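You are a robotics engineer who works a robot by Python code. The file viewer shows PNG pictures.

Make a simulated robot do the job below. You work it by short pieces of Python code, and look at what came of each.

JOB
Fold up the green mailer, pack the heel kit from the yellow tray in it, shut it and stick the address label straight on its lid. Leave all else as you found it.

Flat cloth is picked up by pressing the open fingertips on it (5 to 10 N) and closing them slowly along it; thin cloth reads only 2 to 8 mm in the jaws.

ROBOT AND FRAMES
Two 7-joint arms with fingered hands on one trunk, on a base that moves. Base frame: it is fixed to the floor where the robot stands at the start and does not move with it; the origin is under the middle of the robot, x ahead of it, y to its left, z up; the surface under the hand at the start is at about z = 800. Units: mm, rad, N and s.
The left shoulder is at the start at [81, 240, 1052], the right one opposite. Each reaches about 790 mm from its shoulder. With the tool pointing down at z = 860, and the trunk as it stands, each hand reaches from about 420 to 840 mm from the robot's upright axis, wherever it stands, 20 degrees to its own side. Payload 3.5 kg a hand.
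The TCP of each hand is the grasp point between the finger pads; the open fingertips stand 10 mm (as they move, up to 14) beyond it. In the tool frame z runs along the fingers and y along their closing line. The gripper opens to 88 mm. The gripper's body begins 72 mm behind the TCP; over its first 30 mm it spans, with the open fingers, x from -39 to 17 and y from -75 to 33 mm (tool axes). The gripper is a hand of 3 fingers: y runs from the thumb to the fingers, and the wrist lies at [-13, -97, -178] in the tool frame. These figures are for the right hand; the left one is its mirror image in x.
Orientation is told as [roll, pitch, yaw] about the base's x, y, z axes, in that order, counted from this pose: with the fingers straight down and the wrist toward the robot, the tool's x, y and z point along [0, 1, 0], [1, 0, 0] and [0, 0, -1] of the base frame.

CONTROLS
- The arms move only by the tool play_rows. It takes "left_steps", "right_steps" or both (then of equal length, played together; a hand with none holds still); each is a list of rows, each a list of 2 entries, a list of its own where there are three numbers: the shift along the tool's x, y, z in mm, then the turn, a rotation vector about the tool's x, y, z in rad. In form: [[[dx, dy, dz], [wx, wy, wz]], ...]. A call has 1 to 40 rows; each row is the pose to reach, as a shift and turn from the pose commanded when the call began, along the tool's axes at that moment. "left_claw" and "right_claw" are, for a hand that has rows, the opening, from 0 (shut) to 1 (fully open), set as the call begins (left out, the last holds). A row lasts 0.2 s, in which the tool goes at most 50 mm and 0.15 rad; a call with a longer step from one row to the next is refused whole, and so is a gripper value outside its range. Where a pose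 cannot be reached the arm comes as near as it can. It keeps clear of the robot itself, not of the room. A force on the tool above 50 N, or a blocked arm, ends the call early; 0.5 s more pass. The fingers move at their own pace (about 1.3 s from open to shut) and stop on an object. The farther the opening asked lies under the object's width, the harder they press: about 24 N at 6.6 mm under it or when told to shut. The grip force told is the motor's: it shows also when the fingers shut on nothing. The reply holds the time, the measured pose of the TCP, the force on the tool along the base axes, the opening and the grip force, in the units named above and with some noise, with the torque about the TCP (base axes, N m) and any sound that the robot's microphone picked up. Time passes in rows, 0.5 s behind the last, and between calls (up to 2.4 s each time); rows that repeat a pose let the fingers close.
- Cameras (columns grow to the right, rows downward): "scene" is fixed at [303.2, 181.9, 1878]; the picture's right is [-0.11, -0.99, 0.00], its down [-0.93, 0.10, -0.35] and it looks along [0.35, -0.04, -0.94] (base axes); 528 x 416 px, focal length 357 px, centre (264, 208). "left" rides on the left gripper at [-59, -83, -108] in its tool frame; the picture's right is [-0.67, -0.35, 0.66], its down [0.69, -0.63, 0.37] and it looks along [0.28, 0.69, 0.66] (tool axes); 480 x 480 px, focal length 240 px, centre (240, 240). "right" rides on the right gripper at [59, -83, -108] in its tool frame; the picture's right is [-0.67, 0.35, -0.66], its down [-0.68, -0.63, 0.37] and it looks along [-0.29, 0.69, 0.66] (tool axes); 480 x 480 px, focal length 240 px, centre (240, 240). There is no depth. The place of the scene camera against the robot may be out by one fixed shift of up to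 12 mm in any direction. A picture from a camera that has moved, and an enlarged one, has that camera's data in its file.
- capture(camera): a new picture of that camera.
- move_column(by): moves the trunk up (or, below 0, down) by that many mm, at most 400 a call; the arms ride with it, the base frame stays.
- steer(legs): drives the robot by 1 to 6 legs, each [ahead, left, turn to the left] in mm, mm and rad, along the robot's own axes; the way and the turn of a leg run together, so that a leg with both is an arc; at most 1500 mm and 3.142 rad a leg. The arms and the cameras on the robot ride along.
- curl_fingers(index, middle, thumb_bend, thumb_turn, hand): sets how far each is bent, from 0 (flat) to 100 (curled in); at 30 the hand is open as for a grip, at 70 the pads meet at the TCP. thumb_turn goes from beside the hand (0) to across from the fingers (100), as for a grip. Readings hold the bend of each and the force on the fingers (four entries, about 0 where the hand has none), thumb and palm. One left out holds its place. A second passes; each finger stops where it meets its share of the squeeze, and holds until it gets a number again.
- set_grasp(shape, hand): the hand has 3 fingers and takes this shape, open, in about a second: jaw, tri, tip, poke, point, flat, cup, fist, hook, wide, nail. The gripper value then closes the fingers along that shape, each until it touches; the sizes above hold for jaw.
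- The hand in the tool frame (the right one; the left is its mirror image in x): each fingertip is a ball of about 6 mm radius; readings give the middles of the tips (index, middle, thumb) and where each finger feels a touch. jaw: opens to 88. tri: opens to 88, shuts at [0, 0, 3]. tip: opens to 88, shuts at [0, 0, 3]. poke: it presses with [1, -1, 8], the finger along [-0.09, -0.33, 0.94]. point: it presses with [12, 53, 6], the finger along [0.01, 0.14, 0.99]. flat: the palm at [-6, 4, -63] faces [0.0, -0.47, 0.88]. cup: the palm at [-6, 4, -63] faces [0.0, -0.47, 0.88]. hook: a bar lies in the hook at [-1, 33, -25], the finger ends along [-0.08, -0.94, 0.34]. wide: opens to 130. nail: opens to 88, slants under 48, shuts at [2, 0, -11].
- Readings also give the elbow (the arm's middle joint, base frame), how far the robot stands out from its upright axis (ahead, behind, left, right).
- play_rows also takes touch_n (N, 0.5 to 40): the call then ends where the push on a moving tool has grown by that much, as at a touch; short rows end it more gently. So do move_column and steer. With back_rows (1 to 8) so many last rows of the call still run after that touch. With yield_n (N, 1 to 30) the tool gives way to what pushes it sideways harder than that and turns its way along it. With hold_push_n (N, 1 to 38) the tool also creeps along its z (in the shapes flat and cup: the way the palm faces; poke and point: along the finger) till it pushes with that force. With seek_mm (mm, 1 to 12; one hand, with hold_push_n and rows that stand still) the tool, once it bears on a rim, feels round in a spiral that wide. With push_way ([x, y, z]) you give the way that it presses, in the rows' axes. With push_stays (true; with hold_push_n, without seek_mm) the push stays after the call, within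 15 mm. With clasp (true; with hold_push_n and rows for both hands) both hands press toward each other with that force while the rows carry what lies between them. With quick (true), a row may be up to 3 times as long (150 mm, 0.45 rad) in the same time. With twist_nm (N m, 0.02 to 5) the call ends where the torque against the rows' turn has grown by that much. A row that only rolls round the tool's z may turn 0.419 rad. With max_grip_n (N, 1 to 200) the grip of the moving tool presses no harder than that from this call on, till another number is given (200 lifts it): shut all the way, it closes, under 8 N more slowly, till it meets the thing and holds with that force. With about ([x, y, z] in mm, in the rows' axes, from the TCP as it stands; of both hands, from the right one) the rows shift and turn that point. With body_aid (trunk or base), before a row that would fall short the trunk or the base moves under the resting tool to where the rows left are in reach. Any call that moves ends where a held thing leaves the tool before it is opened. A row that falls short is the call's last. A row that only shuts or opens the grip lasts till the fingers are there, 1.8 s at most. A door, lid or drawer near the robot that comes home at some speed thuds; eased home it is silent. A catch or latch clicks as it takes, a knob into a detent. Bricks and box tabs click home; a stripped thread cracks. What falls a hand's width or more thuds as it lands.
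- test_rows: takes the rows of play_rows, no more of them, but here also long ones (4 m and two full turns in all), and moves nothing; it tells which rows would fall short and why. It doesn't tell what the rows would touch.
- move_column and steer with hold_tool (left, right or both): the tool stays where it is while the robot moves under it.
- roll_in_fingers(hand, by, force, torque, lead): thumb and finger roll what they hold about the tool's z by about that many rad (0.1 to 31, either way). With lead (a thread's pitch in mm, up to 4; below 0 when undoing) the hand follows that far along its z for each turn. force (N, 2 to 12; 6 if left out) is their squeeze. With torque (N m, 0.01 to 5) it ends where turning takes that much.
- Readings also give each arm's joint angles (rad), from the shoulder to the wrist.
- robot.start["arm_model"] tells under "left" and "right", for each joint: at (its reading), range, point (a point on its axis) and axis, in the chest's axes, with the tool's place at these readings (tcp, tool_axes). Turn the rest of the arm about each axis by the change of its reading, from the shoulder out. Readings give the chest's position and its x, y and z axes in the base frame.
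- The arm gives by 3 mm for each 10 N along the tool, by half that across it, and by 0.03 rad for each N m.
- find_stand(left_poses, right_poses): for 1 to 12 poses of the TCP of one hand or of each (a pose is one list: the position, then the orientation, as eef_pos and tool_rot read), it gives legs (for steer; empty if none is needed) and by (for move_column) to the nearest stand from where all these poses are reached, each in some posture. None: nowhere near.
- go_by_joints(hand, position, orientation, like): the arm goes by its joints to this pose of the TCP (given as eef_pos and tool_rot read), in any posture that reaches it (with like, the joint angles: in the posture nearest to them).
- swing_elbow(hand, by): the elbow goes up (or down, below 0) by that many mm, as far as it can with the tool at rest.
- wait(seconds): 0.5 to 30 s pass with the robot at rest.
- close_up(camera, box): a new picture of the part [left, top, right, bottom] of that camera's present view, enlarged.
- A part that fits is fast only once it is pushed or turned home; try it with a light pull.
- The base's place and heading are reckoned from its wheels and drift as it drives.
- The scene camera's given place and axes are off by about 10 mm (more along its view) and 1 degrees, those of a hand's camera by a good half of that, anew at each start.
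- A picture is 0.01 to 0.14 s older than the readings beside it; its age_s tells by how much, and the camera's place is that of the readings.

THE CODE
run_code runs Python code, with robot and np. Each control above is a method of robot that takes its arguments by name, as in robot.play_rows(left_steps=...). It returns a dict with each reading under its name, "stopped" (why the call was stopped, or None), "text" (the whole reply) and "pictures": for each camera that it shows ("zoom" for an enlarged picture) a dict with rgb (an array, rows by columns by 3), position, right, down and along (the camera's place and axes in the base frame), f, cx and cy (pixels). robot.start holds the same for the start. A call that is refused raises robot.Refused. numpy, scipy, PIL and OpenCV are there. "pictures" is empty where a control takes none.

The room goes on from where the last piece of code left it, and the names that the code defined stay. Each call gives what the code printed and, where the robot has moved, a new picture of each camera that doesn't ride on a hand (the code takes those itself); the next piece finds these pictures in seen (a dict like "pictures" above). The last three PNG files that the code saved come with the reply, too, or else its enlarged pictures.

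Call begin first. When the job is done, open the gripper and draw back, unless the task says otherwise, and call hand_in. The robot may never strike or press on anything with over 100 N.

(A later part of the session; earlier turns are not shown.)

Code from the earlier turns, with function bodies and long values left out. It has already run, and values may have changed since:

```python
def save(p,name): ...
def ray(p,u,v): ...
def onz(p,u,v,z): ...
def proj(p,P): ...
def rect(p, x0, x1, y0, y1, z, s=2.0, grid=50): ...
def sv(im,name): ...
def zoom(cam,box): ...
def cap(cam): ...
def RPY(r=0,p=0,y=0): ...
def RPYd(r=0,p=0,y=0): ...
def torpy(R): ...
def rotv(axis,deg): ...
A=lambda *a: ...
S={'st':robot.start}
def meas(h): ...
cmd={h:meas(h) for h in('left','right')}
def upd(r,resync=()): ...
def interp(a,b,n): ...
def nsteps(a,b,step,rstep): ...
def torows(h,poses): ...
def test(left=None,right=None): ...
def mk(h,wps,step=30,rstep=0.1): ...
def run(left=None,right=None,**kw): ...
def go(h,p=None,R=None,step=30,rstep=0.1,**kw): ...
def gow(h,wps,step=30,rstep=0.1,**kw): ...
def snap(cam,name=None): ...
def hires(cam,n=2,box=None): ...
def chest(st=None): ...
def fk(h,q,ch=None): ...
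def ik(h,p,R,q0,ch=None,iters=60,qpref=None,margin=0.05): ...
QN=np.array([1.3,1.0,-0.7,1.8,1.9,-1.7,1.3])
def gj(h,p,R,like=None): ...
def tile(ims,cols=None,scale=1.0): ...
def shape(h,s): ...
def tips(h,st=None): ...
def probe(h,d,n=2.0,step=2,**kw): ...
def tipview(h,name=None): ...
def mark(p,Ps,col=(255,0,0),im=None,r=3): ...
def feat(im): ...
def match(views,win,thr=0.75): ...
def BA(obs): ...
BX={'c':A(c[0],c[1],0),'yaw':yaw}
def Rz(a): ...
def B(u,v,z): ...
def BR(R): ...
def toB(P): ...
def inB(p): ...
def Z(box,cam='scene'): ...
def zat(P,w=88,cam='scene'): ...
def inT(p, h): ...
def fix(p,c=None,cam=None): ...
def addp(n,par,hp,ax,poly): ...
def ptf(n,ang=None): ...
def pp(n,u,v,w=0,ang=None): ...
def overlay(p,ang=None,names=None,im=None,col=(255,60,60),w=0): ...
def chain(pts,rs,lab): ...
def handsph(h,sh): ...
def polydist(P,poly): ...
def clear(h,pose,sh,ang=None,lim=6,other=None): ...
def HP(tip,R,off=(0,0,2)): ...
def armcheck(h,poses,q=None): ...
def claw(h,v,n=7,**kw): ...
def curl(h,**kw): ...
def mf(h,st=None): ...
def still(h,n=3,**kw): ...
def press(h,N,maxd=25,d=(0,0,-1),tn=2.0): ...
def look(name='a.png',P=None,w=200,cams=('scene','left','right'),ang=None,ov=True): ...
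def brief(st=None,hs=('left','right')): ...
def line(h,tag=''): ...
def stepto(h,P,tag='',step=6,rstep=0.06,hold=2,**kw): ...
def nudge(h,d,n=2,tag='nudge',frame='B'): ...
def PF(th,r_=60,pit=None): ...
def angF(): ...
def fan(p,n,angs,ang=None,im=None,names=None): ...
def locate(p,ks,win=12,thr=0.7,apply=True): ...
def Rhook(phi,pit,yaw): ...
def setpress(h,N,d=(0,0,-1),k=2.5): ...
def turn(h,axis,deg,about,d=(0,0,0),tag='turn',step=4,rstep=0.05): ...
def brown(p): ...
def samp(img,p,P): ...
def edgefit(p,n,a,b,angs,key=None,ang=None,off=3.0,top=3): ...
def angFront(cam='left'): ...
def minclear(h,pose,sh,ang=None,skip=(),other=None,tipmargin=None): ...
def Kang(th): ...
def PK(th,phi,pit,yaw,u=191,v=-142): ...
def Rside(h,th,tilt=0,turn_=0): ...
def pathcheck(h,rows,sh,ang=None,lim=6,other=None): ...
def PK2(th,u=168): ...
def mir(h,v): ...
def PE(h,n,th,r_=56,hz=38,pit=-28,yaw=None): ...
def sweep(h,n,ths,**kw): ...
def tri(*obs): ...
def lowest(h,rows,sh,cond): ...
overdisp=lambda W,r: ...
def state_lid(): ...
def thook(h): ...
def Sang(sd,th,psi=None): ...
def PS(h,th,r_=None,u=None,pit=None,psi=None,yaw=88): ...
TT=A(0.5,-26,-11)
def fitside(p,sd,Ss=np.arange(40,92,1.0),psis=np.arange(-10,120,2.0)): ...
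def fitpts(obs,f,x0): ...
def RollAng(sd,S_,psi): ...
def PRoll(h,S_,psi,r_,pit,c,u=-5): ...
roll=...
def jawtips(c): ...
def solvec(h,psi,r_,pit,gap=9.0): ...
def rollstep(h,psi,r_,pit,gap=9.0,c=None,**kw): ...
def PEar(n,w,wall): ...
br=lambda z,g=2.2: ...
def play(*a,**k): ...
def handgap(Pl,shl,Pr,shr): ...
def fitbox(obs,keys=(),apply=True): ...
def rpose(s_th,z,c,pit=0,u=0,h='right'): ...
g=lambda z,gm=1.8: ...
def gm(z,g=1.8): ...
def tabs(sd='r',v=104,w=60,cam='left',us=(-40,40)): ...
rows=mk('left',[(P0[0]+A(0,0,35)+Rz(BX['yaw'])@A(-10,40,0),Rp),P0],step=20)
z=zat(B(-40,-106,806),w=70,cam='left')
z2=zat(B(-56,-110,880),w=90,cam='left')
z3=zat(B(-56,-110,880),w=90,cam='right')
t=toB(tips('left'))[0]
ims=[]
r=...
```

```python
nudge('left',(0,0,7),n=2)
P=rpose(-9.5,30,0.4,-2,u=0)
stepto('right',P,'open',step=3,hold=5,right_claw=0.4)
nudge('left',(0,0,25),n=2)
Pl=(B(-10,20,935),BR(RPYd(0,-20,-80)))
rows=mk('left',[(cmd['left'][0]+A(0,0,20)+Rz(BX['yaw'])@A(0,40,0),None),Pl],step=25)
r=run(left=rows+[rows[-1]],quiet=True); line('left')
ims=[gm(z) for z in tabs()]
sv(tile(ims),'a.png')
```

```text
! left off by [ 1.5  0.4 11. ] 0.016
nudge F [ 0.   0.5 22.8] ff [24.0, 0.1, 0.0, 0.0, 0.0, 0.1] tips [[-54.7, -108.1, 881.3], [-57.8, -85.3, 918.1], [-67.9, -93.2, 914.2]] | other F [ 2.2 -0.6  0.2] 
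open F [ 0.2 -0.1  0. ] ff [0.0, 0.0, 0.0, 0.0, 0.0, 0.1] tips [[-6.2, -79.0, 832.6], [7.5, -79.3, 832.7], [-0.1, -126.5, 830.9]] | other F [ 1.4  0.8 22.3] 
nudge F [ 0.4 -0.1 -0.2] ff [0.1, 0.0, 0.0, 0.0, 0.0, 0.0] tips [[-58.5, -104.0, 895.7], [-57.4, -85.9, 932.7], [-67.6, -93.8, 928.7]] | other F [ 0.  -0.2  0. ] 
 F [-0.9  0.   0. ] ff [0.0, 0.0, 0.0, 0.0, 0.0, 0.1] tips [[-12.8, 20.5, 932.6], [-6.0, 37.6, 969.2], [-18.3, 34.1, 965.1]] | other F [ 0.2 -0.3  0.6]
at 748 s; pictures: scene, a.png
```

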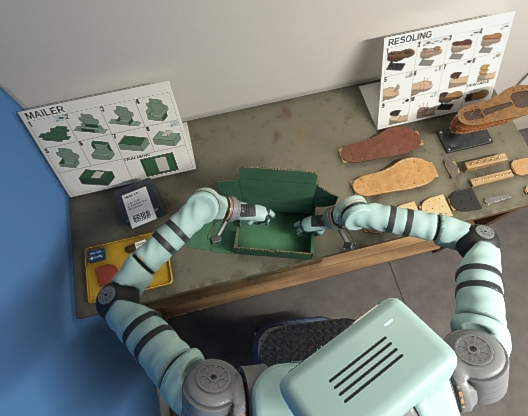

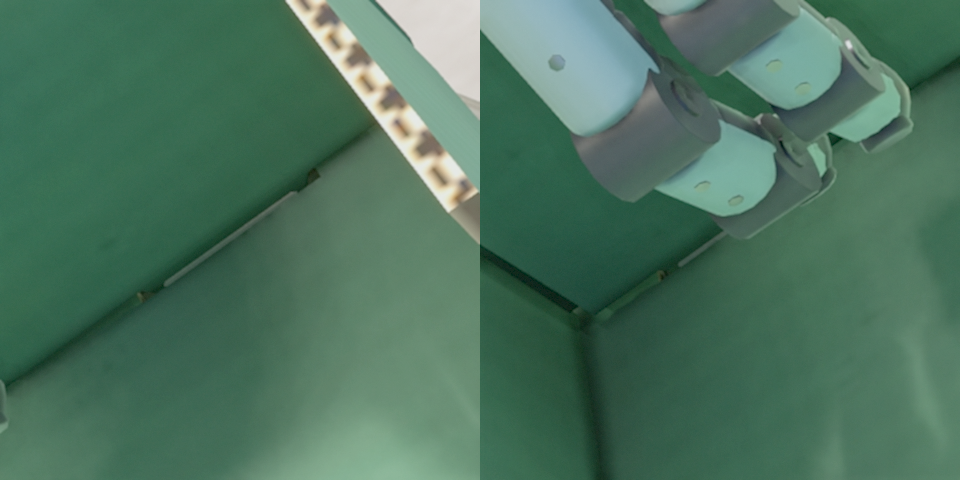

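```python
print(roll if 'roll' in globals() else None); print(QN)
st=S['st']; print(st['left_elbow'],st['right_elbow'],st['left_joint angles'],st['right_joint angles'])
BX0=dict(c=BX['c'].copy(),yaw=BX['yaw'])
for c,yw in [((632,55),-4),((632,90),-4),((620,120),-4)]:
    BX['c']=A(c[0],c[1],0); BX['yaw']=np.radians(yw)
    poses=[PS('left',th) for th in (0,20,40,60,90)]+[PRoll('left',90,psi,r_,pit,0.8) for psi,r_,pit in [(40,50,-35),(90,45,-30),(170,40,-5)]]
    print(c,yw); armcheck('left',poses)
BX.update(BX0)
```

```text
[(45, 5, 60, -25, 1), (54, 8, 60, -25, 1), (65, 25, 60, -25, 1), (78, 36, 59, -25, 1), (90, 40, 58, -25, 1), (90, 60, 57, -25, 1), (90, 80, 55, -25, 0.85), (90, 95, 54, -22, 0.7), (90, 110, 53, -18, 0.63), (90, 125, 52, -12, 0.57), (90, 140, 51, -7, 0.48), (90, 155, 50, -3, 0.37), (90, 168, 50, 0, 0.25), (90, 180, 50, 0, 0.12)]
[ 1.3  1.  -0.7  1.8  1.9 -1.7  1.3]
[414.3, 494.9, 1080.9] [456.3, -334.3, 1060.7] [0.951, 1.002, -0.885, 1.751, 2.353, -1.065, -0.759] [1.08, 0.784, -1.222, 1.784, 1.541, -0.885, 0.012]
(632, 55) -4
  q [ 0.6   0.98 -0.76  1.31  2.68 -1.38 -1.34] e 0.0 0.00 el [ 349.  514. 1018.] wr [608. 403. 890.]
  q [ 0.55  1.01 -0.59  1.44  2.81 -1.46 -1.22] e 0.1 0.00 el [ 337.  523. 1022.] wr [608. 402. 943.]
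  q [ 0.57  1.02 -0.57  1.6   2.79 -1.33 -1.14] e 0.1 0.00 el [ 342.  524. 1028.] wr [605. 362. 984.]
  q [ 0.6   0.97 -0.58  1.68  2.74 -1.22 -1.11] e 0.0 0.00 el [ 351.  513. 1019.] wr [602. 324. 997.]
  q [ 0.69  0.88 -0.69  1.76  2.53 -1.02 -1.03] e 0.1 0.00 el [ 377.  490. 1012.] wr [ 597.  254. 1000.]
  q [ 0.78  0.85 -0.7   1.41  2.68 -1.33 -1.1 ] e 0.0 0.00 el [ 399.  477. 1022.] wr [655. 306. 976.]
  q [ 0.8   0.81 -0.77  1.39  2.55 -1.26 -1.1 ] e 0.0 0.00 el [ 406.  464. 1015.] wr [653. 279. 953.]
  q [ 0.97  0.9  -1.02  1.49  2.21 -1.19 -0.82] e 0.0 0.00 el [ 429.  471. 1060.] wr [652. 265. 964.]
(632, 90) -4
  q [ 0.6   1.01 -0.74  1.23  2.76 -1.48 -1.38] e 0.0 0.00 el [ 346.  520. 1024.] wr [608. 438. 890.]
  q [ 0.49  0.97 -0.43  1.35  2.81 -1.65 -1.14] e 0.1 0.00 el [ 328.  521. 1010.] wr [608. 437. 943.]
  q [ 0.5   0.98 -0.41  1.54  2.79 -1.51 -1.06] e 0.1 0.00 el [ 329.  523. 1014.] wr [605. 397. 984.]
  q [ 0.51  0.94 -0.41  1.63  2.74 -1.4  -1.03] e 0.0 0.00 el [ 335.  513. 1005.] wr [602. 359. 997.]
  q [ 0.58  0.86 -0.51  1.74  2.53 -1.2  -0.95] e 0.1 0.00 el [355. 493. 995.] wr [ 597.  289. 1000.]
  q [ 0.71  0.84 -0.55  1.37  2.67 -1.5  -1.04] e 0.0 0.00 el [ 386.  480. 1010.] wr [655. 341. 976.]
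  q [ 0.72  0.79 -0.61  1.37  2.53 -1.42 -1.04] e 0.0 0.00 el [ 390.  468. 1002.] wr [653. 314. 953.]
  q [ 0.85  0.89 -0.81  1.47  2.19 -1.36 -0.81] e 0.0 0.00 el [ 408.  480. 1039.] wr [652. 300. 964.]
(620, 120) -4
  q [ 0.56  1.05 -0.72  1.21  2.81 -1.55 -1.4 ] e 0.1 0.00 el [ 335.  529. 1029.] wr [596. 468. 890.]
  q [ 0.42  0.95 -0.29  1.33  2.81 -1.8  -1.07] e 0.1 0.00 el [ 313.  521. 1000.] wr [596. 467. 943.]
  q [ 0.41  0.95 -0.26  1.53  2.79 -1.66 -0.98] e 0.1 0.00 el [ 311.  523. 1002.] wr [593. 427. 984.]
  q [ 0.42  0.91 -0.26  1.63  2.74 -1.55 -0.94] e 0.0 0.00 el [314. 514. 992.] wr [590. 389. 997.]
  q [ 0.47  0.83 -0.35  1.76  2.52 -1.36 -0.87] e 0.1 0.00 el [329. 494. 978.] wr [ 585.  319. 1000.]
  q [ 0.62  0.83 -0.4   1.38  2.66 -1.63 -0.97] e 0.0 0.00 el [367. 486. 998.] wr [643. 371. 976.]
  q [ 0.62  0.78 -0.45  1.39  2.51 -1.56 -0.98] e 0.0 0.00 el [369. 475. 988.] wr [641. 344. 953.]
  q [ 0.72  0.89 -0.63  1.5   2.17 -1.51 -0.78] e 0.0 0.00 el [ 383.  490. 1019.] wr [640. 330. 964.]
at 748 s; pictures: none, as the robot has not moved
```

```python
P=rpose(-7.5,38,0.09,-2,u=0)
stepto('right',P,'pinch',step=3,hold=7,right_claw=0.0,max_grip_n=22)
def slide(h,c,yaw_deg,n=12,lift=0,**kw):
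    p,R=cmd[h]; pb=toB(p); Rb=Rz(-BX['yaw'])@R; c0=BX['c'].copy(); y0=BX['yaw']; rows=[]
    for t in np.arange(1,n+1)/n:
        s=t*t*(3-2*t)
        cc=c0+(A(c[0],c[1],0)-c0)*s; yy=y0+(np.radians(yaw_deg)-y0)*s
        rows.append((cc+Rz(yy)@pb+A(0,0,lift*np.sin(np.pi*t)),Rz(yy)@Rb))
    r=run(**{h:rows+[rows[-1]]*2},quiet=True,**kw)
    if not r['stopped']: BX['c']=A(c[0],c[1],0); BX['yaw']=np.radians(yaw_deg)
    line(h,'slid'); return r
slide('right',(632,70),-4,n=14)
zz=Z([170,150,380,290]); locate(zz,[0,1,4,5,17,18],win=16,thr=0.6)
print(BX['c'],np.degrees(BX['yaw']))
sv(overlay(zz),'a.png')
```

```text
pinch F [-0.1  0.  -0.1] ff [15.1, 7.0, 0.1, 0.1, 21.9, 0.0] tips [[-4.5, -107.8, 839.6], [10.6, -105.9, 840.7], [1.6, -122.8, 840.1]] | other F [-0.1 -0.   0. ] 
slid F [ 0.1 -0.1 -0.2] ff [15.2, 7.8, 0.0, 0.0, 22.9, 0.0] tips [[-5.4, -107.0, 838.8], [7.4, -104.5, 840.0], [-0.1, -122.4, 838.6]] | other F [-0.2  0.1 -0. ] 
too few 0
[632.  70.   0.] -4.0
at 754 s; pictures: scene, a.png
```

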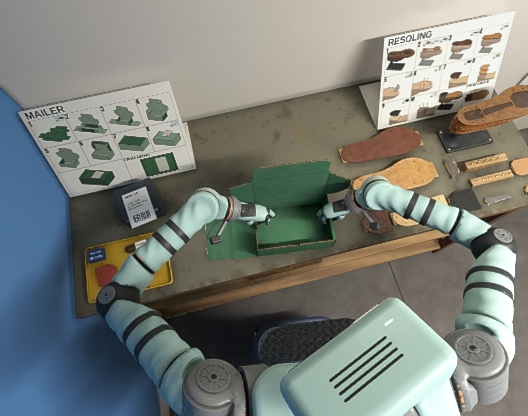

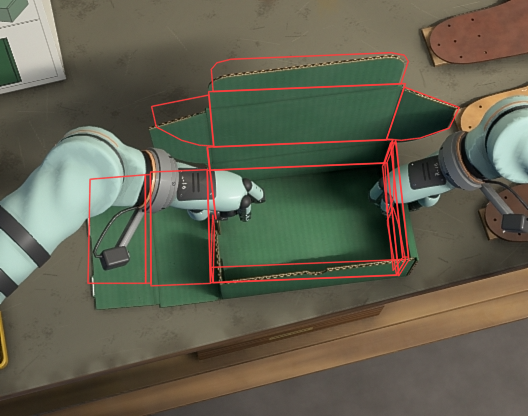

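```python
def rotBX(deg,about):
    M=Rz(np.radians(deg)); a=np.array(about,float)*A(1,1,0); BX['c']=a+M@(BX['c']-a); BX['yaw']+=np.radians(deg)
rotBX(6.0,cmd['right'][0])
r=go('left',A(520,380,1000),RPYd(0,-20,-70),step=30,quiet=True); line('left'); print(r['left_elbow'])
zz=Z([170,140,390,300]); locate(zz,[0,1,4,5,17,18],win=16,thr=0.6); locate(zz,[0,1,2,3,4,5,17,18],win=6,thr=0.7)
print(BX['c'],np.degrees(BX['yaw']))
sv(overlay(zz),'a.png')
```

```text
F [ 0.5 -0.2 -0.3] ff [0.1, 0.1, 0.0, 0.0, 0.2, 0.0] tips [[-91.7, 312.0, 1000.5], [-86.8, 329.8, 1037.1], [-98.6, 324.7, 1033.1]] | other F [0.5 0.6 0.1] 
[200.7, 593.0, 1170.0]
locate n 4 d [ 2.71 -3.37] deg -1.96 res [0.5 0.2 0.6 0.2]
locate n 4 d [-0.92  0.13] deg -0.23 res [0.2 0.2 0.4 0.2]
[622.    67.06   0.  ] -0.18971264530754453
at 757 s; pictures: scene, a.png
```

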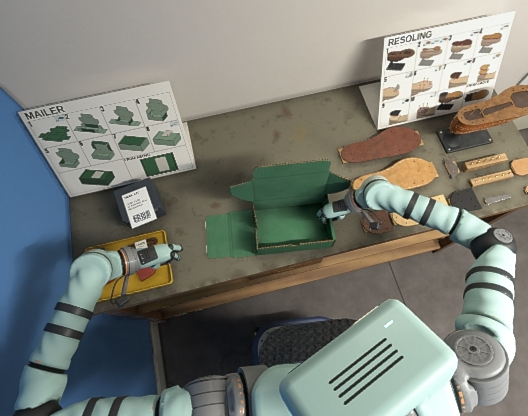

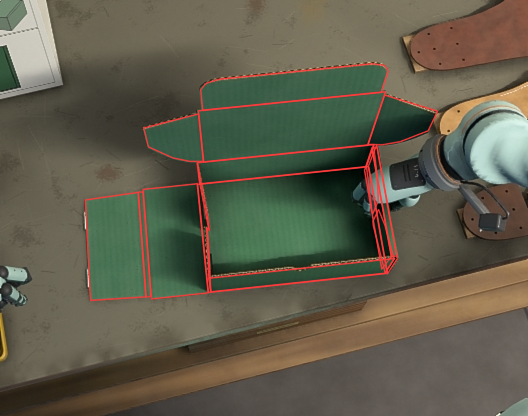

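```python
stepto('right',(cmd['right'][0],cmd['right'][1]),'open',hold=5,right_claw=0.35)
r=go('right',cmd['right'][0]+A(0,0,70),step=20,quiet=True); line('right')
PFw=lambda v,z,pit=0,yaw=0:HP(B(-74.2,v,z),BR(RPYd(0,pit,yaw)),(0,0,2))
rows=mk('right',[PFw(0,910),PFw(0,840)],step=25)
print(test(right=rows)['text'][:300]); pathcheck('right',rows,0.35,lim=4)
armcheck('right',rows[::4]+[rows[-1]])
for th in (0,30,60,90):
    print(th,handgap(PS('left',th),'thook',PFw(0,840),'shut'))
```

```text
open F [ 0.  -0.   0.1] ff [0.1, 0.0, 0.0, 0.0, 0.0, 0.1] tips [[-1.5, -87.9, 839.7], [12.9, -89.0, 840.3], [1.1, -131.3, 839.0]] | other F [-0.   0.1  0. ] 
 F [1.2 0.  0.1] ff [0.0, 0.0, 0.1, 0.1, 0.0, 0.1] tips [[-2.4, -87.6, 908.4], [11.4, -87.5, 908.8], [0.2, -131.0, 907.9]] | other F [-0.9  0.2  0.8] 
every row is in reach
right fingertips at the last pose, as now bent (base frame): [[569.0, 71.0, 838.0], [570.0, 57.0, 840.0], [526.0, 66.0, 839.0]]
 path right 19 rows; close: [] ... 
  q [ 1.18  0.97 -1.14  1.78  1.94 -1.01 -0.22] e 0.0 0.00 el [ 445. -370. 1115.] wr [ 620. -105. 1043.]
  q [ 1.23  0.97 -1.24  2.    1.4  -0.95  0.6 ] e 0.0 0.00 el [ 451. -366. 1126.] wr [ 577.  -73. 1044.]
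  q [ 1.24  0.84 -1.26  2.12  1.12 -1.32  1.37] e 0.0 0.00 el [ 467. -336. 1109.] wr [ 537.  -32. 1045.]
  q [ 1.29  0.64 -1.3   2.14  1.19 -1.81  2.04] e 0.0 0.00 el [ 490. -280. 1096.] wr [ 503.   16. 1045.]
  q [ 1.3   0.46 -1.37  2.05  1.31 -2.13  2.52] e 0.0 0.00 el [ 497. -228. 1079.] wr [ 484.   55. 1023.]
  q [ 1.21  0.44 -1.43  1.97  1.14 -2.03  2.45] e 0.0 0.00 el [ 485. -229. 1050.] wr [484.  55. 976.]
0 (np.float64(144.0), np.str_('md_tip'), np.str_('ix'))
30 (np.float64(99.9), np.str_('ix_tip'), np.str_('cam'))
60 (np.float64(78.4), np.str_('ix_tip'), np.str_('wrist'))
90 (np.float64(37.9), np.str_('ix_tip'), np.str_('wrist'))
at 761 s; pictures: scene
```

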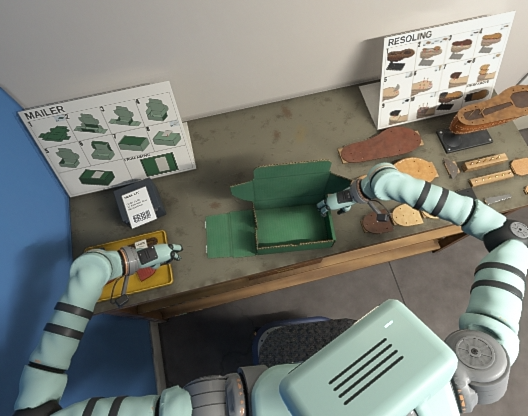

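```python
rows=mk('right',[PFw(-5,910),PFw(-5,842)],step=25)
r=run(right=rows+[rows[-1]]*2,quiet=True); line('right')
t=toB(tips('right')); nudge('right',(-74.2-((t[0,0]+t[1,0])/2+t[2,0])/2,0,0))
r=claw('right',0.0,n=8,max_grip_n=12); line('right')
thook('left')
P0=PS('left',0); print(toB(P0[0]+P0[1]@mir('left',TT)))
Pa=(P0[0]+Rz(BX['yaw'])@A(0,26,0)+A(0,0,19),P0[1])
rows=mk('left',[(Pa[0]+A(0,0,60),Pa[1]),Pa],step=25)
print(test(left=rows)['text'][:300]); pathcheck('left',rows,'thook',lim=8); armcheck('left',rows[::3]+[rows[-1]])
Ps,rr,lab=handsph('left','thook'); W=Ps@Pa[1].T+Pa[0]
k=(W[:,1]>430)&(W[:,0]<680); print('lowest over tray',(W[k,2]-rr[k]).min() if k.any() else None)
```

```text
F [0.5 0.1 0. ] ff [0.0, 0.1, 0.0, 0.0, 0.0, 0.0] tips [[-51.7, -1.0, 839.7], [-50.6, -14.7, 840.1], [-94.8, -6.7, 840.8]] | other F [ 0.1 -0.  -0.3] 
nudge F [-0.1 -0.   0.1] ff [0.0, 0.1, 0.0, 0.1, 0.1, 0.0] tips [[-54.2, -1.1, 840.7], [-53.1, -14.8, 841.1], [-97.3, -6.8, 841.8]] | other F [-0.1 -0.2  0.1] 
right claw 0.0 [[4.6, 3.8, 2.8], [-10.2, 4.7, 2.9], [0.4, -5.8, 2.4]] [71.0, 70.0, 70.0, 100.0] 0.0 11.8
 F [ 0.1 -0.   0. ] ff [6.2, 4.6, 0.1, 0.0, 10.7, 0.0] tips [[-71.7, -1.4, 841.6], [-70.8, -16.2, 841.5], [-81.3, -5.6, 842.0]] | other F [0.  0.  0.1] 
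nail [[-0.3, 45.3, 2.9], [7.9, -2.7, -38.4], [0.3, -47.3, 2.5]] [33.0, 93.0, 34.0, 98.0] 79.4
left claw 0.45 [[-0.4, 25.3, -9.7], [7.9, -2.7, -38.4], [0.6, -26.6, -11.9]] [60.0, 93.0, 38.0, 100.0] 41.1 0.1
left curl [[-8.1, 36.2, -8.0], [9.0, -0.5, -30.0], [0.6, -26.6, -11.9]] [48.0, 86.0, 38.0, 100.0]
[[-7.7, 52.9, -9.8], [9.1, 23.9, -10.2], [0.6, -26.6, -11.9]]
[-58.  258.9 794.3]
every row is in reach
left fingertips at the last pose, as now bent (base frame): [[561.0, 280.0, 845.0], [577.0, 307.0, 833.0], [567.0, 353.0, 813.0]]
 path left 9 rows; close: [(8, ['table:th 4.7'])] ... 
  q [-0.02  1.58 -0.04  1.93  2.8  -1.09 -1.04] e 0.0 0.00 el [ 222.  594. 1162.] wr [ 509.  476. 1083.]
  q [ 0.32  1.34 -0.39  1.76  2.72 -1.25 -1.1 ] e 0.0 0.00 el [ 270.  578. 1092.] wr [ 549.  455. 1015.]
  q [ 0.43  1.14 -0.52  1.55  2.67 -1.38 -1.19] e 0.0 0.00 el [ 301.  550. 1041.] wr [575. 439. 949.]
  q [ 0.42  1.06 -0.55  1.45  2.64 -1.4  -1.26] e 0.0 0.00 el [ 304.  538. 1019.] wr [575. 439. 909.]
lowest over tray 858.5084411004068
at 776 s; pictures: scene
```

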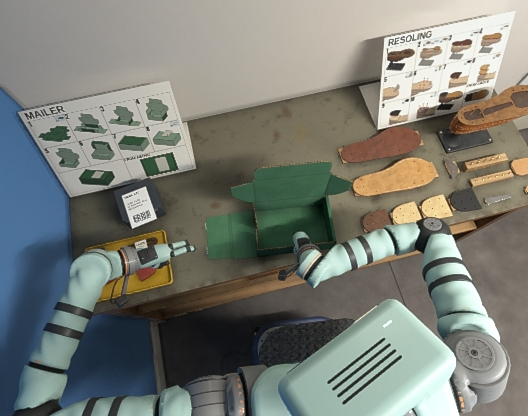

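```python
Pa=(P0[0]+Rz(BX['yaw'])@A(0,28,0)+A(0,0,21),P0[1])
rows=mk('left',[(Pa[0]+A(0,0,60),Pa[1]),Pa],step=25)
r=run(left=rows+[rows[-1]]*2,quiet=True); line('left'); print(r['left_fingertips'],r['left_bend'])
PH=cmd['right']
def liftpose(dz,roll_=0):
    piv=B(290,0,800); ang=np.degrees(dz/364.)
    M=rotv(Rz(BX['yaw'])@A(0,1,0),ang); p=piv+M@(PH[0]-piv); 
    return (p,rotv(Rz(BX['yaw'])@A(1,0,0),roll_)@M@PH[1])
print(liftpose(35)[0]-PH[0])
r=stepto('right',liftpose(35,2),'lift',step=6)
look('a.png',P=B(0,200,820),w=130,cams=('scene','left','right'),ov=False)
```

```text
F [-0.2 -0.2  0. ] ff [0.0, 0.0, 0.0, 0.0, 0.0, 0.1] tips [[-61.6, 213.9, 848.4], [-43.6, 206.7, 845.6], [-55.3, 287.7, 815.6]] | other F [-0.1 -0.  -0.1] 
[[-8.0, 53.9, -10.2], [9.7, 59.8, -4.3], [0.6, -26.6, -11.9]] [31.0, 23.0, 38.0, 100.0]
[ 5.98 -0.02 34.87]
lift F [-0.2  0.1 -0.7] ff [6.9, 4.2, 0.0, 0.1, 11.3, 0.0] tips [[-65.8, -0.5, 875.3], [-65.9, -15.7, 874.6], [-75.0, -5.7, 877.4]] | other F [ 0.1 -0.1  0.1]
at 782 s; pictures: scene, a.png
```

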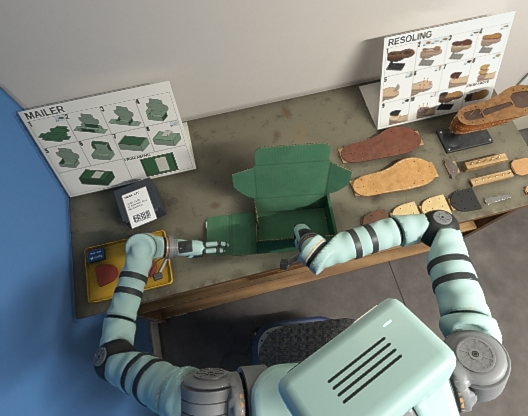

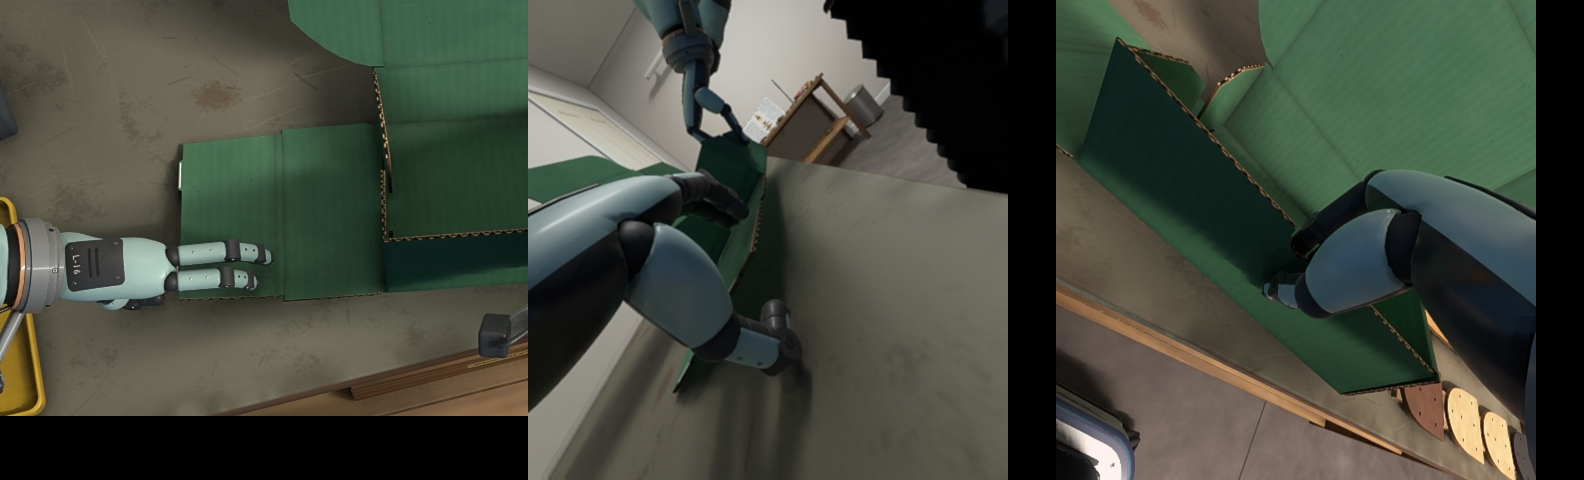

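```python
Pb=(P0[0]+Rz(BX['yaw'])@A(-2,-3,0)+A(0,0,21),P0[1])
r=stepto('left',Pb,'under',step=5); print(r['left_fingertips'],r['left_bend'])
im1=gm(cap('left'),1.3)
P10=PS('left',12,r_=60); print(toB(P10[0]+P10[1]@mir('left',TT)))
L=mk('left',[P10],step=2,rstep=0.02); Rr_=mk('right',[PH],step=5,rstep=0.03)
r=run(left=L+[L[-1]]*2,right=Rr_+[Rr_[-1]]*2,quiet=True); line('left'); line('right')
look('a.png',P=B(0,140,820),w=150,cams=('scene','left','right'),ang=Sang('l',12))
sv(im1,'b.png')
```

```text
under F [0.1 0.1 0. ] ff [0.0, 0.0, 0.1, 0.0, 0.1, 0.1] tips [[-64.2, 181.7, 846.9], [-46.8, 158.7, 855.6], [-58.2, 255.8, 814.6]] | other F [-0.3  0.1 -0.2] 
[[-8.0, 53.9, -10.2], [8.6, 79.0, -8.2], [0.6, -26.6, -11.9]] [31.0, 9.0, 38.0, 100.0]
[-58.   251.83 836.67]
 F [-0.1  0.1 -0.4] ff [0.0, 0.1, 0.1, 0.1, 0.7, 0.0] tips [[-64.4, 184.2, 877.2], [-46.6, 160.8, 893.9], [-60.6, 254.3, 837.4]] | other F [0.2 0.2 1.8] 
 F [0.2 0.2 1.8] ff [7.6, 3.7, 0.0, 0.1, 11.1, 0.1] tips [[-70.7, -0.1, 842.1], [-70.3, -14.9, 842.6], [-82.8, -5.7, 843.1]] | other F [-0.   0.1 -0.4]
at 787 s; pictures: scene, a.png, b.png
```

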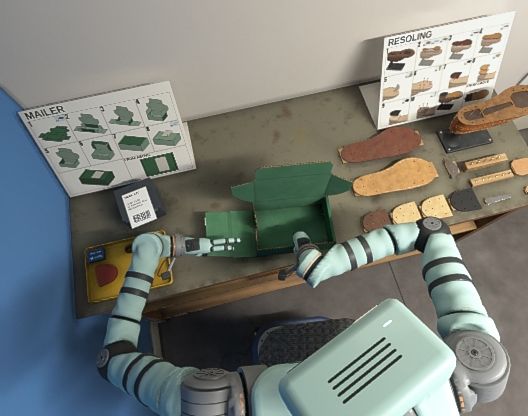

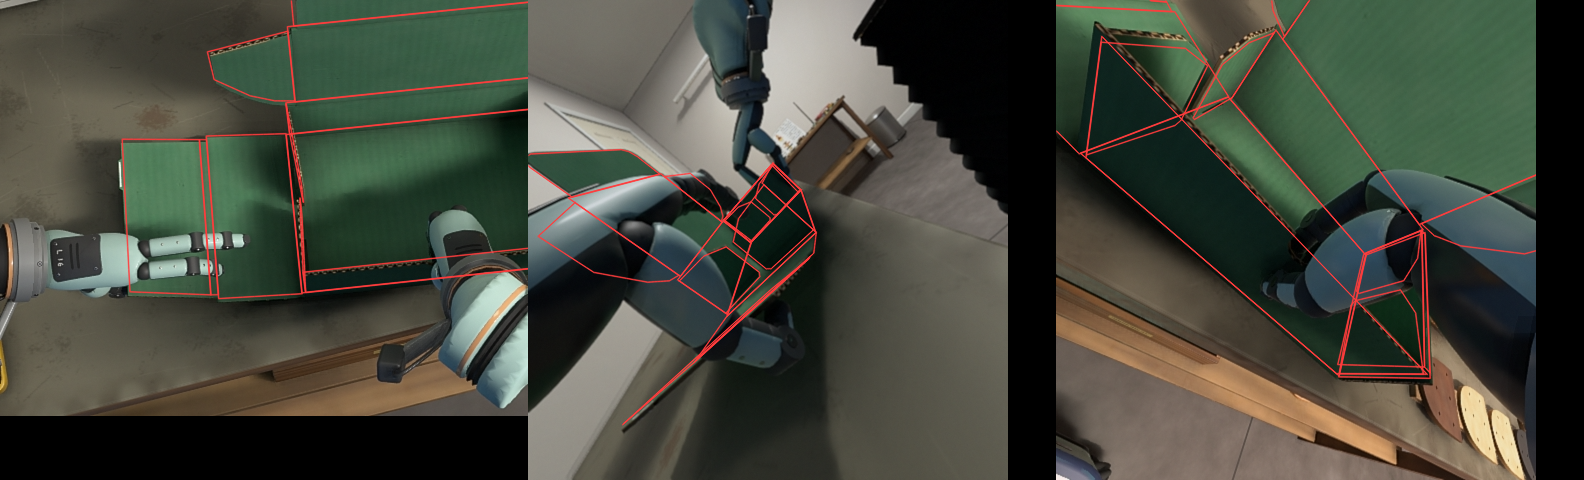

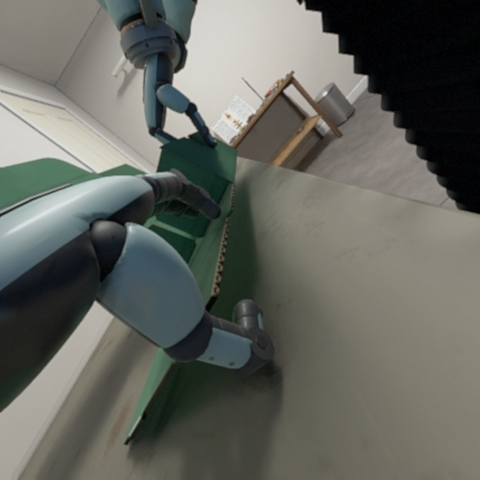

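```python
curl('left',index=3,middle=3)
claw('right',0.0,n=3,max_grip_n=24)
setpress('right',8)
print(S['st']['left_fingertips'],S['st']['left_bend'])
for th in (20,30,40,50):
    r=stepto('left',PS('left',th),f'th={th}',step=6,hold=1); print('    ',r.get('left_touch'))
    if r['stopped']: break
look('a.png',P=B(0,140,850),w=150,cams=('scene','left','right'),ang=Sang('l',50))
```

```text
left curl [[-8.2, 56.7, -8.7], [8.9, 83.1, -12.1], [-1.6, -26.5, -12.1]] [27.0, 5.0, 39.0, 100.0]
right claw 0.0 [[5.2, 2.7, 1.9], [-6.7, 4.1, 2.7], [1.3, -5.3, 2.4]] [71.0, 71.0, 69.0, 100.0] 0.0 24.0
 pressed right [-0.7  1.7  8.4] [16.3, 7.2, 0.1, 0.0, 23.2, 0.1] [[-74.2, -1.9, 841.4], [-72.8, -14.4, 840.6], [-82.3, -4.4, 840.8]]
[[-8.9, 77.7, -16.7], [8.9, 83.1, -12.1], [-1.6, -26.5, -12.1]] [4.0, 5.0, 38.0, 100.0]
th=20 F [ 0.   0.  -0.8] ff [0.0, 0.0, 0.1, 0.1, 1.0, 0.1] tips [[-63.5, 161.6, 930.1], [-45.5, 155.2, 929.3], [-59.4, 244.7, 866.8]] | other F [-2.7  0.3  9.5] 
     [None, None, [-0.9, -22.0, -12.5]]
th=30 F [-0.7 -0.9  0. ] ff [0.0, 0.0, 0.0, 0.0, 1.1, 0.0] tips [[-65.0, 143.0, 960.9], [-47.0, 136.6, 960.4], [-60.5, 224.1, 895.0]] | other F [-1.7  0.5  9.7] 
     [None, None, [-1.1, -22.0, -11.7]]
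th=40 F [-1.   2.3  0.4] ff [0.1, 0.0, 0.0, 0.1, 1.0, 0.0] tips [[-64.1, 120.0, 981.0], [-46.0, 113.6, 980.6], [-60.0, 199.3, 912.9]] | other F [-0.8  2.1  9.3] 
     [None, None, [-0.4, -22.2, -11.5]]
th=50 F [-0.3  0.7 -0.4] ff [0.0, 0.0, 0.0, 0.0, 0.9, 0.0] tips [[-63.4, 102.8, 994.4], [-45.4, 96.3, 994.4], [-58.7, 179.7, 923.8]] | other F [-0.3  2.3  9.6] 
     [None, None, [1.2, -23.2, -4.8]]
at 804 s; pictures: scene, a.png
```

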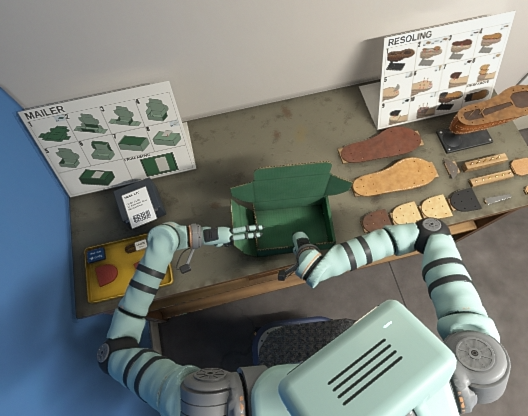

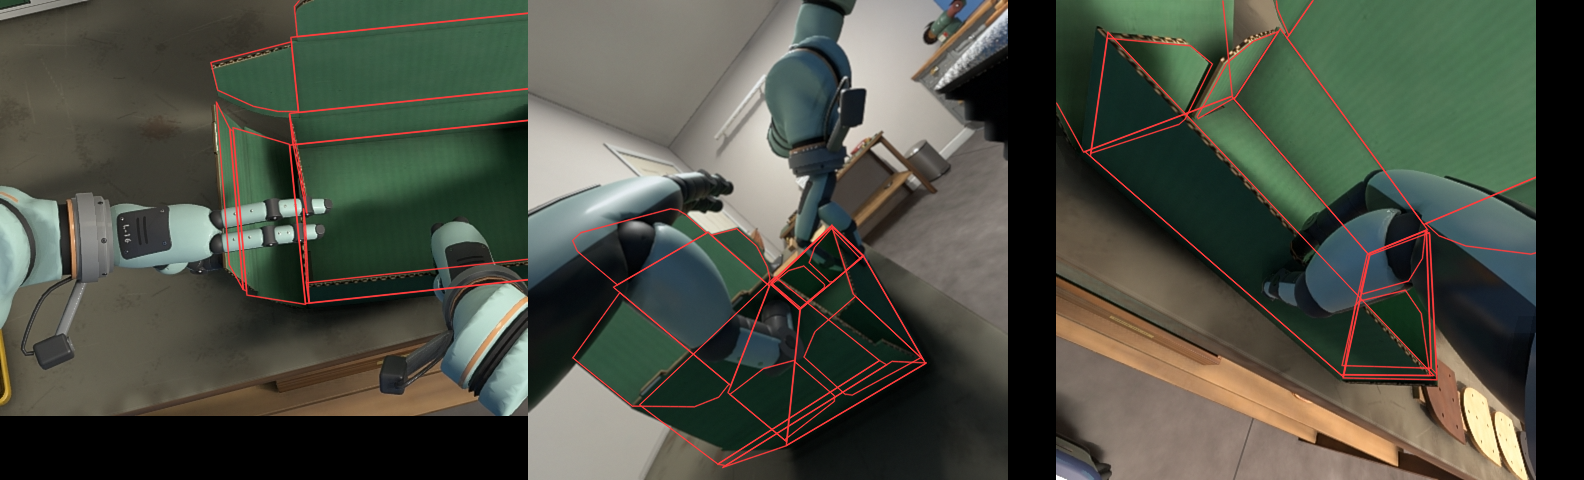

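```python
for th in (60,70,78,84,90):
    print(handgap(PS('left',th),'thook',cmd['right'],'shut'),end=' ')
    r=stepto('left',PS('left',th),f'th={th}',step=6,hold=1); print('    ',r.get('left_touch'))
    if r['stopped'] or r['left_finger forces'][4]>4: break
look('a.png',P=B(0,100,880),w=130,cams=('scene','left','right'),ang=Sang('l',th))
```

```text
(np.float64(84.9), np.str_('ix_tip'), np.str_('wrist')) th=60 F [-0.3  0.6 -1.2] ff [0.0, 0.1, 0.0, 0.0, 0.7, 0.0] tips [[-65.8, 82.0, 1004.8], [-47.7, 75.6, 1004.9], [-61.4, 157.1, 932.2]] | other F [-1.4  1.3  9.5] 
     [None, None, [1.8, -22.8, -3.2]]
(np.float64(69.1), np.str_('ix_tip'), np.str_('wrist')) th=70 F [ 0.2  0.3 -0.6] ff [0.1, 0.0, 0.1, 0.0, 0.8, 0.1] tips [[-63.0, 58.9, 1007.5], [-45.0, 52.5, 1007.6], [-58.5, 134.6, 935.5]] | other F [-1.1  0.8  8.6] 
     [None, None, [1.9, -23.2, -5.2]]
(np.float64(57.2), np.str_('ix_tip'), np.str_('wrist')) th=78 F [-0.7  0.9  0.7] ff [0.0, 0.1, 0.1, 0.0, 0.8, 0.0] tips [[-64.6, 40.2, 1007.7], [-46.6, 33.8, 1007.7], [-60.1, 116.2, 936.0]] | other F [-0.9  1.2 10.4] 
     [None, None, [2.3, -23.0, -6.1]]
(np.float64(49.2), np.str_('ix_tip'), np.str_('wrist')) th=84 F [-0.  1.  0.] ff [0.0, 0.0, 0.0, 0.0, 1.6, 0.1] tips [[-63.9, 27.6, 1006.3], [-45.8, 21.1, 1006.3], [-59.3, 104.2, 935.4]] | other F [-1.7  0.6  8.4] 
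     [None, None, [1.5, -23.0, -4.7]]
(np.float64(42.1), np.str_('ix_tip'), np.str_('wrist')) th=90 F [0.1 1.3 1.2] ff [0.1, 0.0, 0.1, 0.0, 1.7, 0.0] tips [[-65.2, 11.3, 1002.5], [-47.2, 4.9, 1002.5], [-60.8, 88.6, 932.2]] | other F [-0.7  0.1  7.5] 
     [None, None, [2.4, -23.5, -4.6]]
at 810 s; pictures: scene, a.png
```

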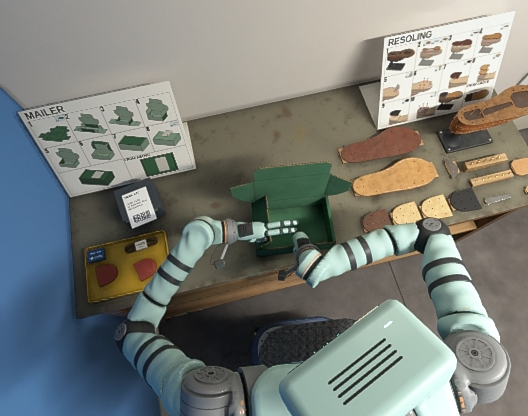

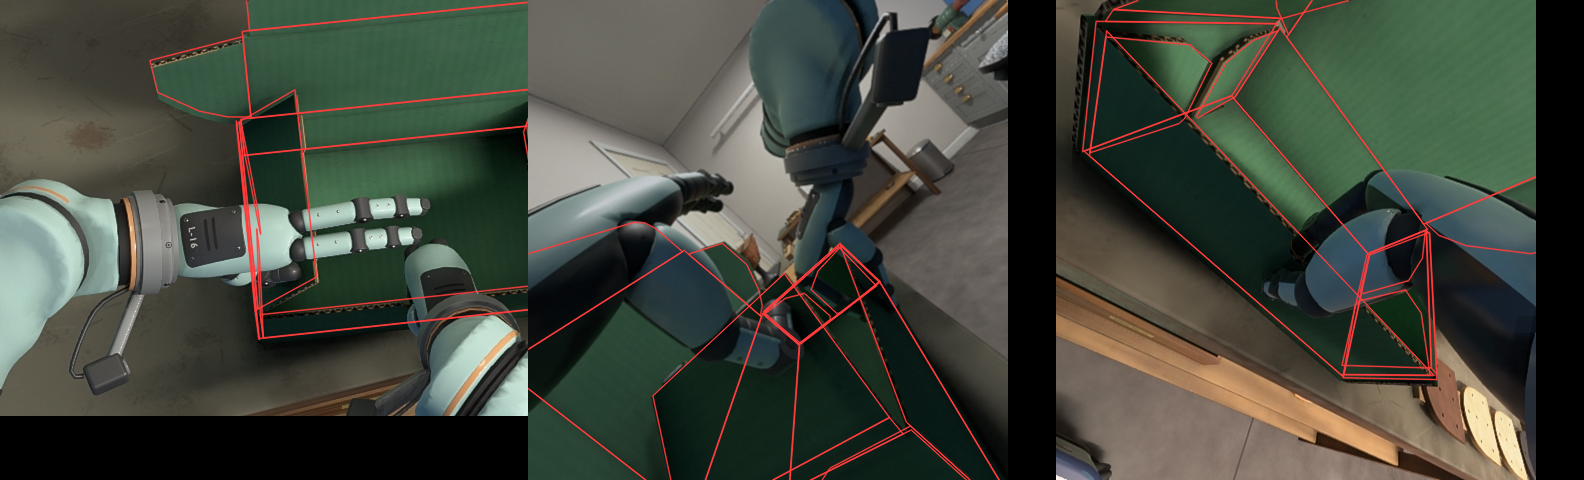

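```python
for (S_,psi,r_,pit,c) in roll:
    P=PRoll('left',S_,psi,r_,pit,c)
    print(S_,psi,handgap(P,float(c),cmd['right'],'shut'),clear('left',P,float(c),RollAng('l',S_,psi),lim=2))
rows=mk('left',[PS('left',80),PS('left',70),PS('left',60,psi=25),PS('left',55,psi=10),PS('left',46,psi=5)],step=8)
r=run(left=rows+[rows[-1]]*2,quiet=True); line('left')
look('a.png',P=B(0,140,880),w=130,cams=('scene','left','right'),ang=Sang('l',58,8))
```

```text
45 5 (np.float64(200.0), np.str_('ix_tip'), np.str_('ix')) ['Il:md -6.5']
54 8 (np.float64(181.1), np.str_('ix_tip'), np.str_('ix')) ['Il:md -5.1']
65 25 (np.float64(142.7), np.str_('ix_tip'), np.str_('ix')) ['Il:md_tip -0.2']
78 36 (np.float64(103.1), np.str_('ix_tip'), np.str_('ix')) ['Il:md_tip -0.1']
90 40 (np.float64(73.4), np.str_('ix_tip'), np.str_('ix')) ['Il:md_tip -0.1']
90 60 (np.float64(57.2), np.str_('ix_tip'), np.str_('ix')) ['Il:md_tip -0.0']
90 80 (np.float64(51.4), np.str_('ix_tip'), np.str_('ix')) ['Il:md_tip -0.1']
90 95 (np.float64(53.4), np.str_('ix'), np.str_('ix')) ['Sl:th_tip -0.1', 'Il:md_tip -0.6']
90 110 (np.float64(56.6), np.str_('ix'), np.str_('ix')) ['Sl:th_tip -3.3', 'Il:md_tip -1.2']
90 125 (np.float64(59.5), np.str_('ix'), np.str_('ix')) ['Sl:th_tip -2.3', 'Il:md_tip -1.8']
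90 140 (np.float64(61.9), np.str_('ix'), np.str_('ix')) ['Sl:th_tip -2.1', 'Il:md_tip -2.6']
90 155 (np.float64(62.9), np.str_('ix'), np.str_('ix')) ['Sl:th_tip -2.0', 'Il:md_tip -3.7']
90 168 (np.float64(64.4), np.str_('ix'), np.str_('ix')) ['Sl:th_tip -3.3', 'Il:md_tip -4.8']
90 180 (np.float64(69.0), np.str_('ix'), np.str_('ix')) ['eFl:ix_tip -5.9', 'eKl:md_tip -3.4', 'Sl:th_tip -5.4', 'Il:md_tip -6.0']
 F [-0.2 -0.   0.1] ff [0.0, 0.0, 0.1, 0.0, 0.0, 0.0] tips [[-62.9, 138.5, 972.8], [-44.8, 132.1, 972.7], [-58.5, 216.3, 903.1]] | other F [-1.6 -0.3  8.6]
at 814 s; pictures: scene, a.png
```

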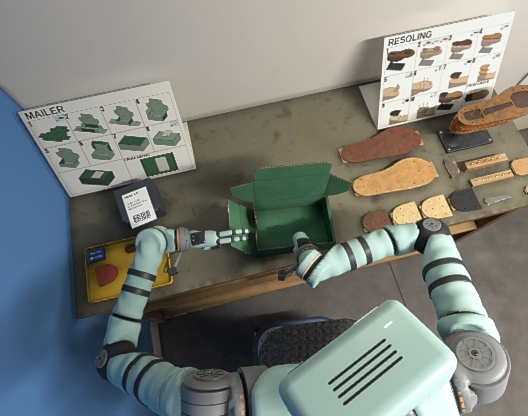

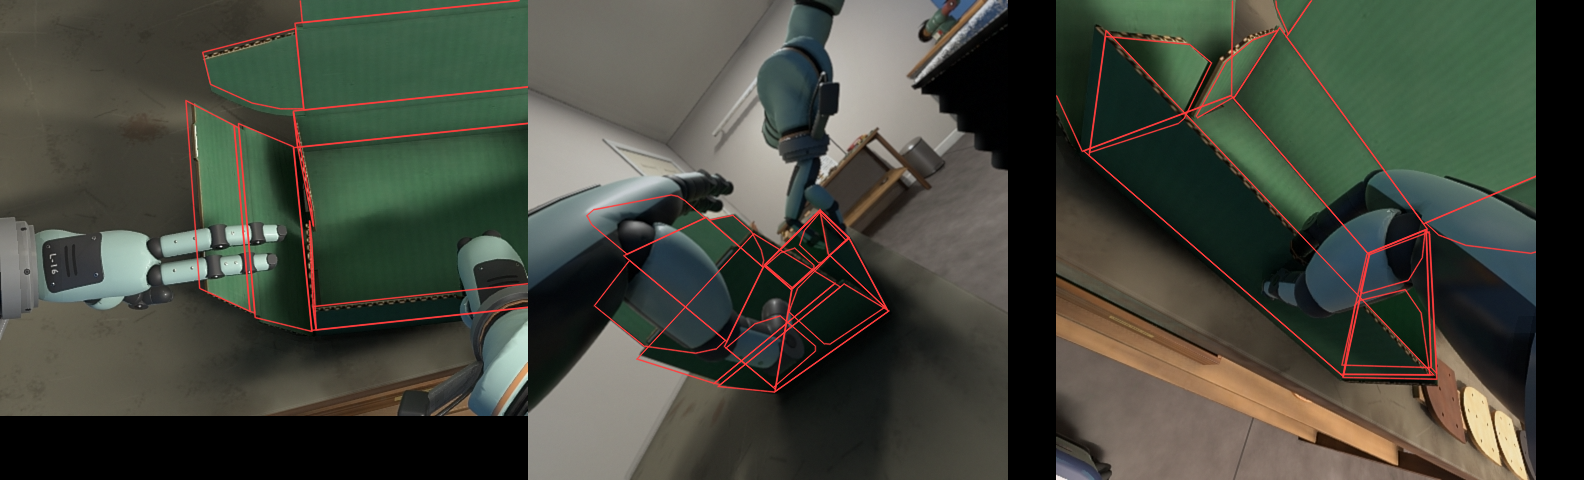

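```python
P1=PRoll('left',*roll[0]); print(toB(P1[0]),toB(cmd['left'][0]))
Pup=(P1[0]+A(0,0,60),P1[1])
rows=mk('left',[(cmd['left'][0]+Rz(BX['yaw'])@A(0,40,12),None),Pup],step=20)
pathcheck('left',rows,'thook',Sang('l',58,15),lim=5); armcheck('left',[Pup,P1])
r=run(left=rows,quiet=True); line('left'); print(r['left_elbow'])
shape('left','jaw'); claw('left',1.0,n=5,max_grip_n=12)
rows=mk('left',[P1],step=15)
pathcheck('left',rows,'open',Sang('l',58,15),lim=3)
r=run(left=rows+[rows[-1]],quiet=True); line('left'); print(r['left_elbow'],r['left_fingertips'])
look('a.png',P=B(0,140,880),w=130,cams=('scene','left'),ang=Sang('l',58,15))
```

```text
[ -7.   262.99 881.32] [-55.83 188.25 910.6 ]
 path left 7 rows; close: [] ... 
  q [ 0.63  1.1  -0.41  1.44  2.73 -1.65 -0.91] e 0.0 0.00 el [ 345.  538. 1057.] wr [ 629.  444. 1036.]
  q [ 0.58  1.   -0.43  1.34  2.66 -1.65 -1.03] e 0.1 0.00 el [ 345.  523. 1029.] wr [629. 444. 976.]
 F [-0.6 -0.2  0.4] ff [0.0, 0.0, 0.0, 0.1, 0.0, 0.1] tips [[-15.7, 200.9, 990.5], [2.0, 193.9, 988.5], [-8.2, 293.2, 941.9]] | other F [-0.4 -0.4  8.8] 
[342.1, 527.2, 1040.5]
jaw [[-4.7, 48.0, 2.5], [8.5, 53.4, 3.2], [0.3, -47.5, 1.9]] [31.0, 28.0, 33.0, 100.0] 82.5
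left claw 1.0 [[-4.5, 46.0, 3.1], [9.8, 50.4, 3.5], [1.1, -50.2, 0.7]] [33.0, 30.0, 27.0, 97.0] 85.7 0.1
 path left 5 rows; close: [] ... 
 F [ 0.6 -0.9  0.4] ff [0.0, 0.1, 0.0, 0.1, 0.1, 0.0] tips [[-12.3, 220.1, 896.3], [2.0, 216.0, 897.8], [-7.0, 308.3, 857.7]] | other F [-1.1 -0.3  8. ] 
[337.3, 512.1, 1012.7] [[-4.5, 46.0, 3.1], [9.8, 50.4, 3.5], [1.1, -50.2, 0.7]]
at 819 s; pictures: scene, a.png
```

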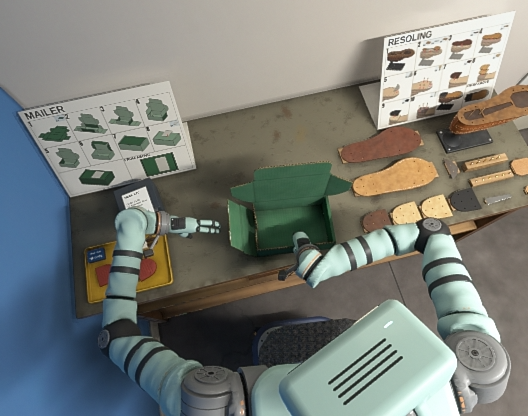

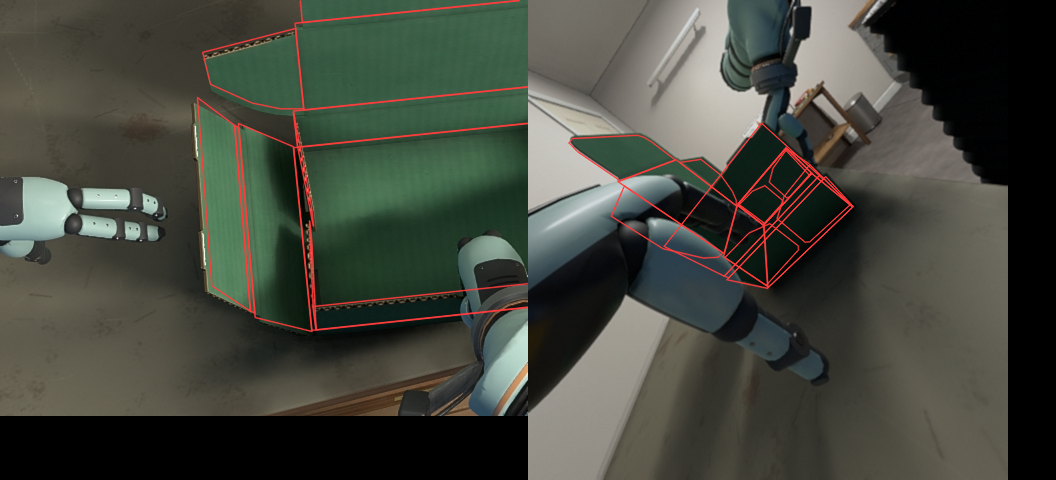

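```python
for (S_,psi,r_,pit,c) in roll[1:7]:
    P=PRoll('left',S_,psi,r_,pit,c)
    r=stepto('left',P,f'{S_},{psi}',step=7,hold=1,left_claw=float(c)); print('     ',r.get('left_touch'))
    if r['stopped']: break
ang=RollAng('l',S_,psi)
look('a.png',P=B(0,100,880),w=120,cams=('scene','left','right'),ang=ang)
z1=zat(B(-74,112,876),w=60,cam='left'); z2=zat(B(-74,112,876),w=60,cam='right'); z3=zat(B(72,112,876),w=60,cam='right')
sv(tile([gm(z1),gm(z2),gm(z3)]),'b.png')
```

```text
54,8 F [-0.   0.7  0.2] ff [0.0, 0.0, 0.1, 0.0, 0.0, 0.1] tips [[-12.6, 199.9, 913.9], [1.7, 195.7, 915.4], [-6.6, 288.2, 875.7]] | other F [-1.  -0.2  8.3] 
      None
65,25 F [ 0.3  0.1 -0.4] ff [0.0, 0.3, 0.0, 0.0, 0.1, 0.0] tips [[-9.9, 158.4, 933.6], [4.1, 155.6, 934.9], [-4.7, 246.8, 895.4]] | other F [-1.1 -0.2  7.6] 
      None
78,36 F [1.2 0.9 0.6] ff [0.0, 0.6, 0.0, 0.0, 0.0, 0.0] tips [[-12.0, 116.6, 935.4], [2.8, 112.6, 937.1], [-6.1, 204.9, 897.2]] | other F [-1.3 -1.   8.1] 
      [None, [9.4, 54.8, 6.9], None]
90,40 F [-0.3  1.8  1.5] ff [0.1, 1.8, 0.1, 0.1, 0.0, 0.0] tips [[-11.6, 86.5, 929.6], [2.3, 81.2, 932.3], [-5.7, 174.6, 890.9]] | other F [-1.3 -1.   9.2] 
      [None, [7.3, 52.9, 10.1], None]
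90,60 F [-0.6  0.5  1.3] ff [0.0, 1.7, 0.0, 0.0, 0.1, 0.0] tips [[-12.0, 71.1, 914.5], [2.3, 66.6, 916.3], [-6.1, 159.1, 875.6]] | other F [-0.9 -0.9  8.6] 
      [None, [7.7, 52.7, 9.1], None]
90,80 F [-0.4  0.7  2.2] ff [0.0, 1.5, 0.0, 0.1, 0.0, 0.0] tips [[-13.1, 58.0, 899.8], [1.2, 60.6, 897.6], [-7.3, 142.1, 860.2]] | other F [-2.4 -0.3  8.2] 
      [None, [8.7, 44.4, 9.9], None]
at 829 s; pictures: scene, a.png, b.png
```

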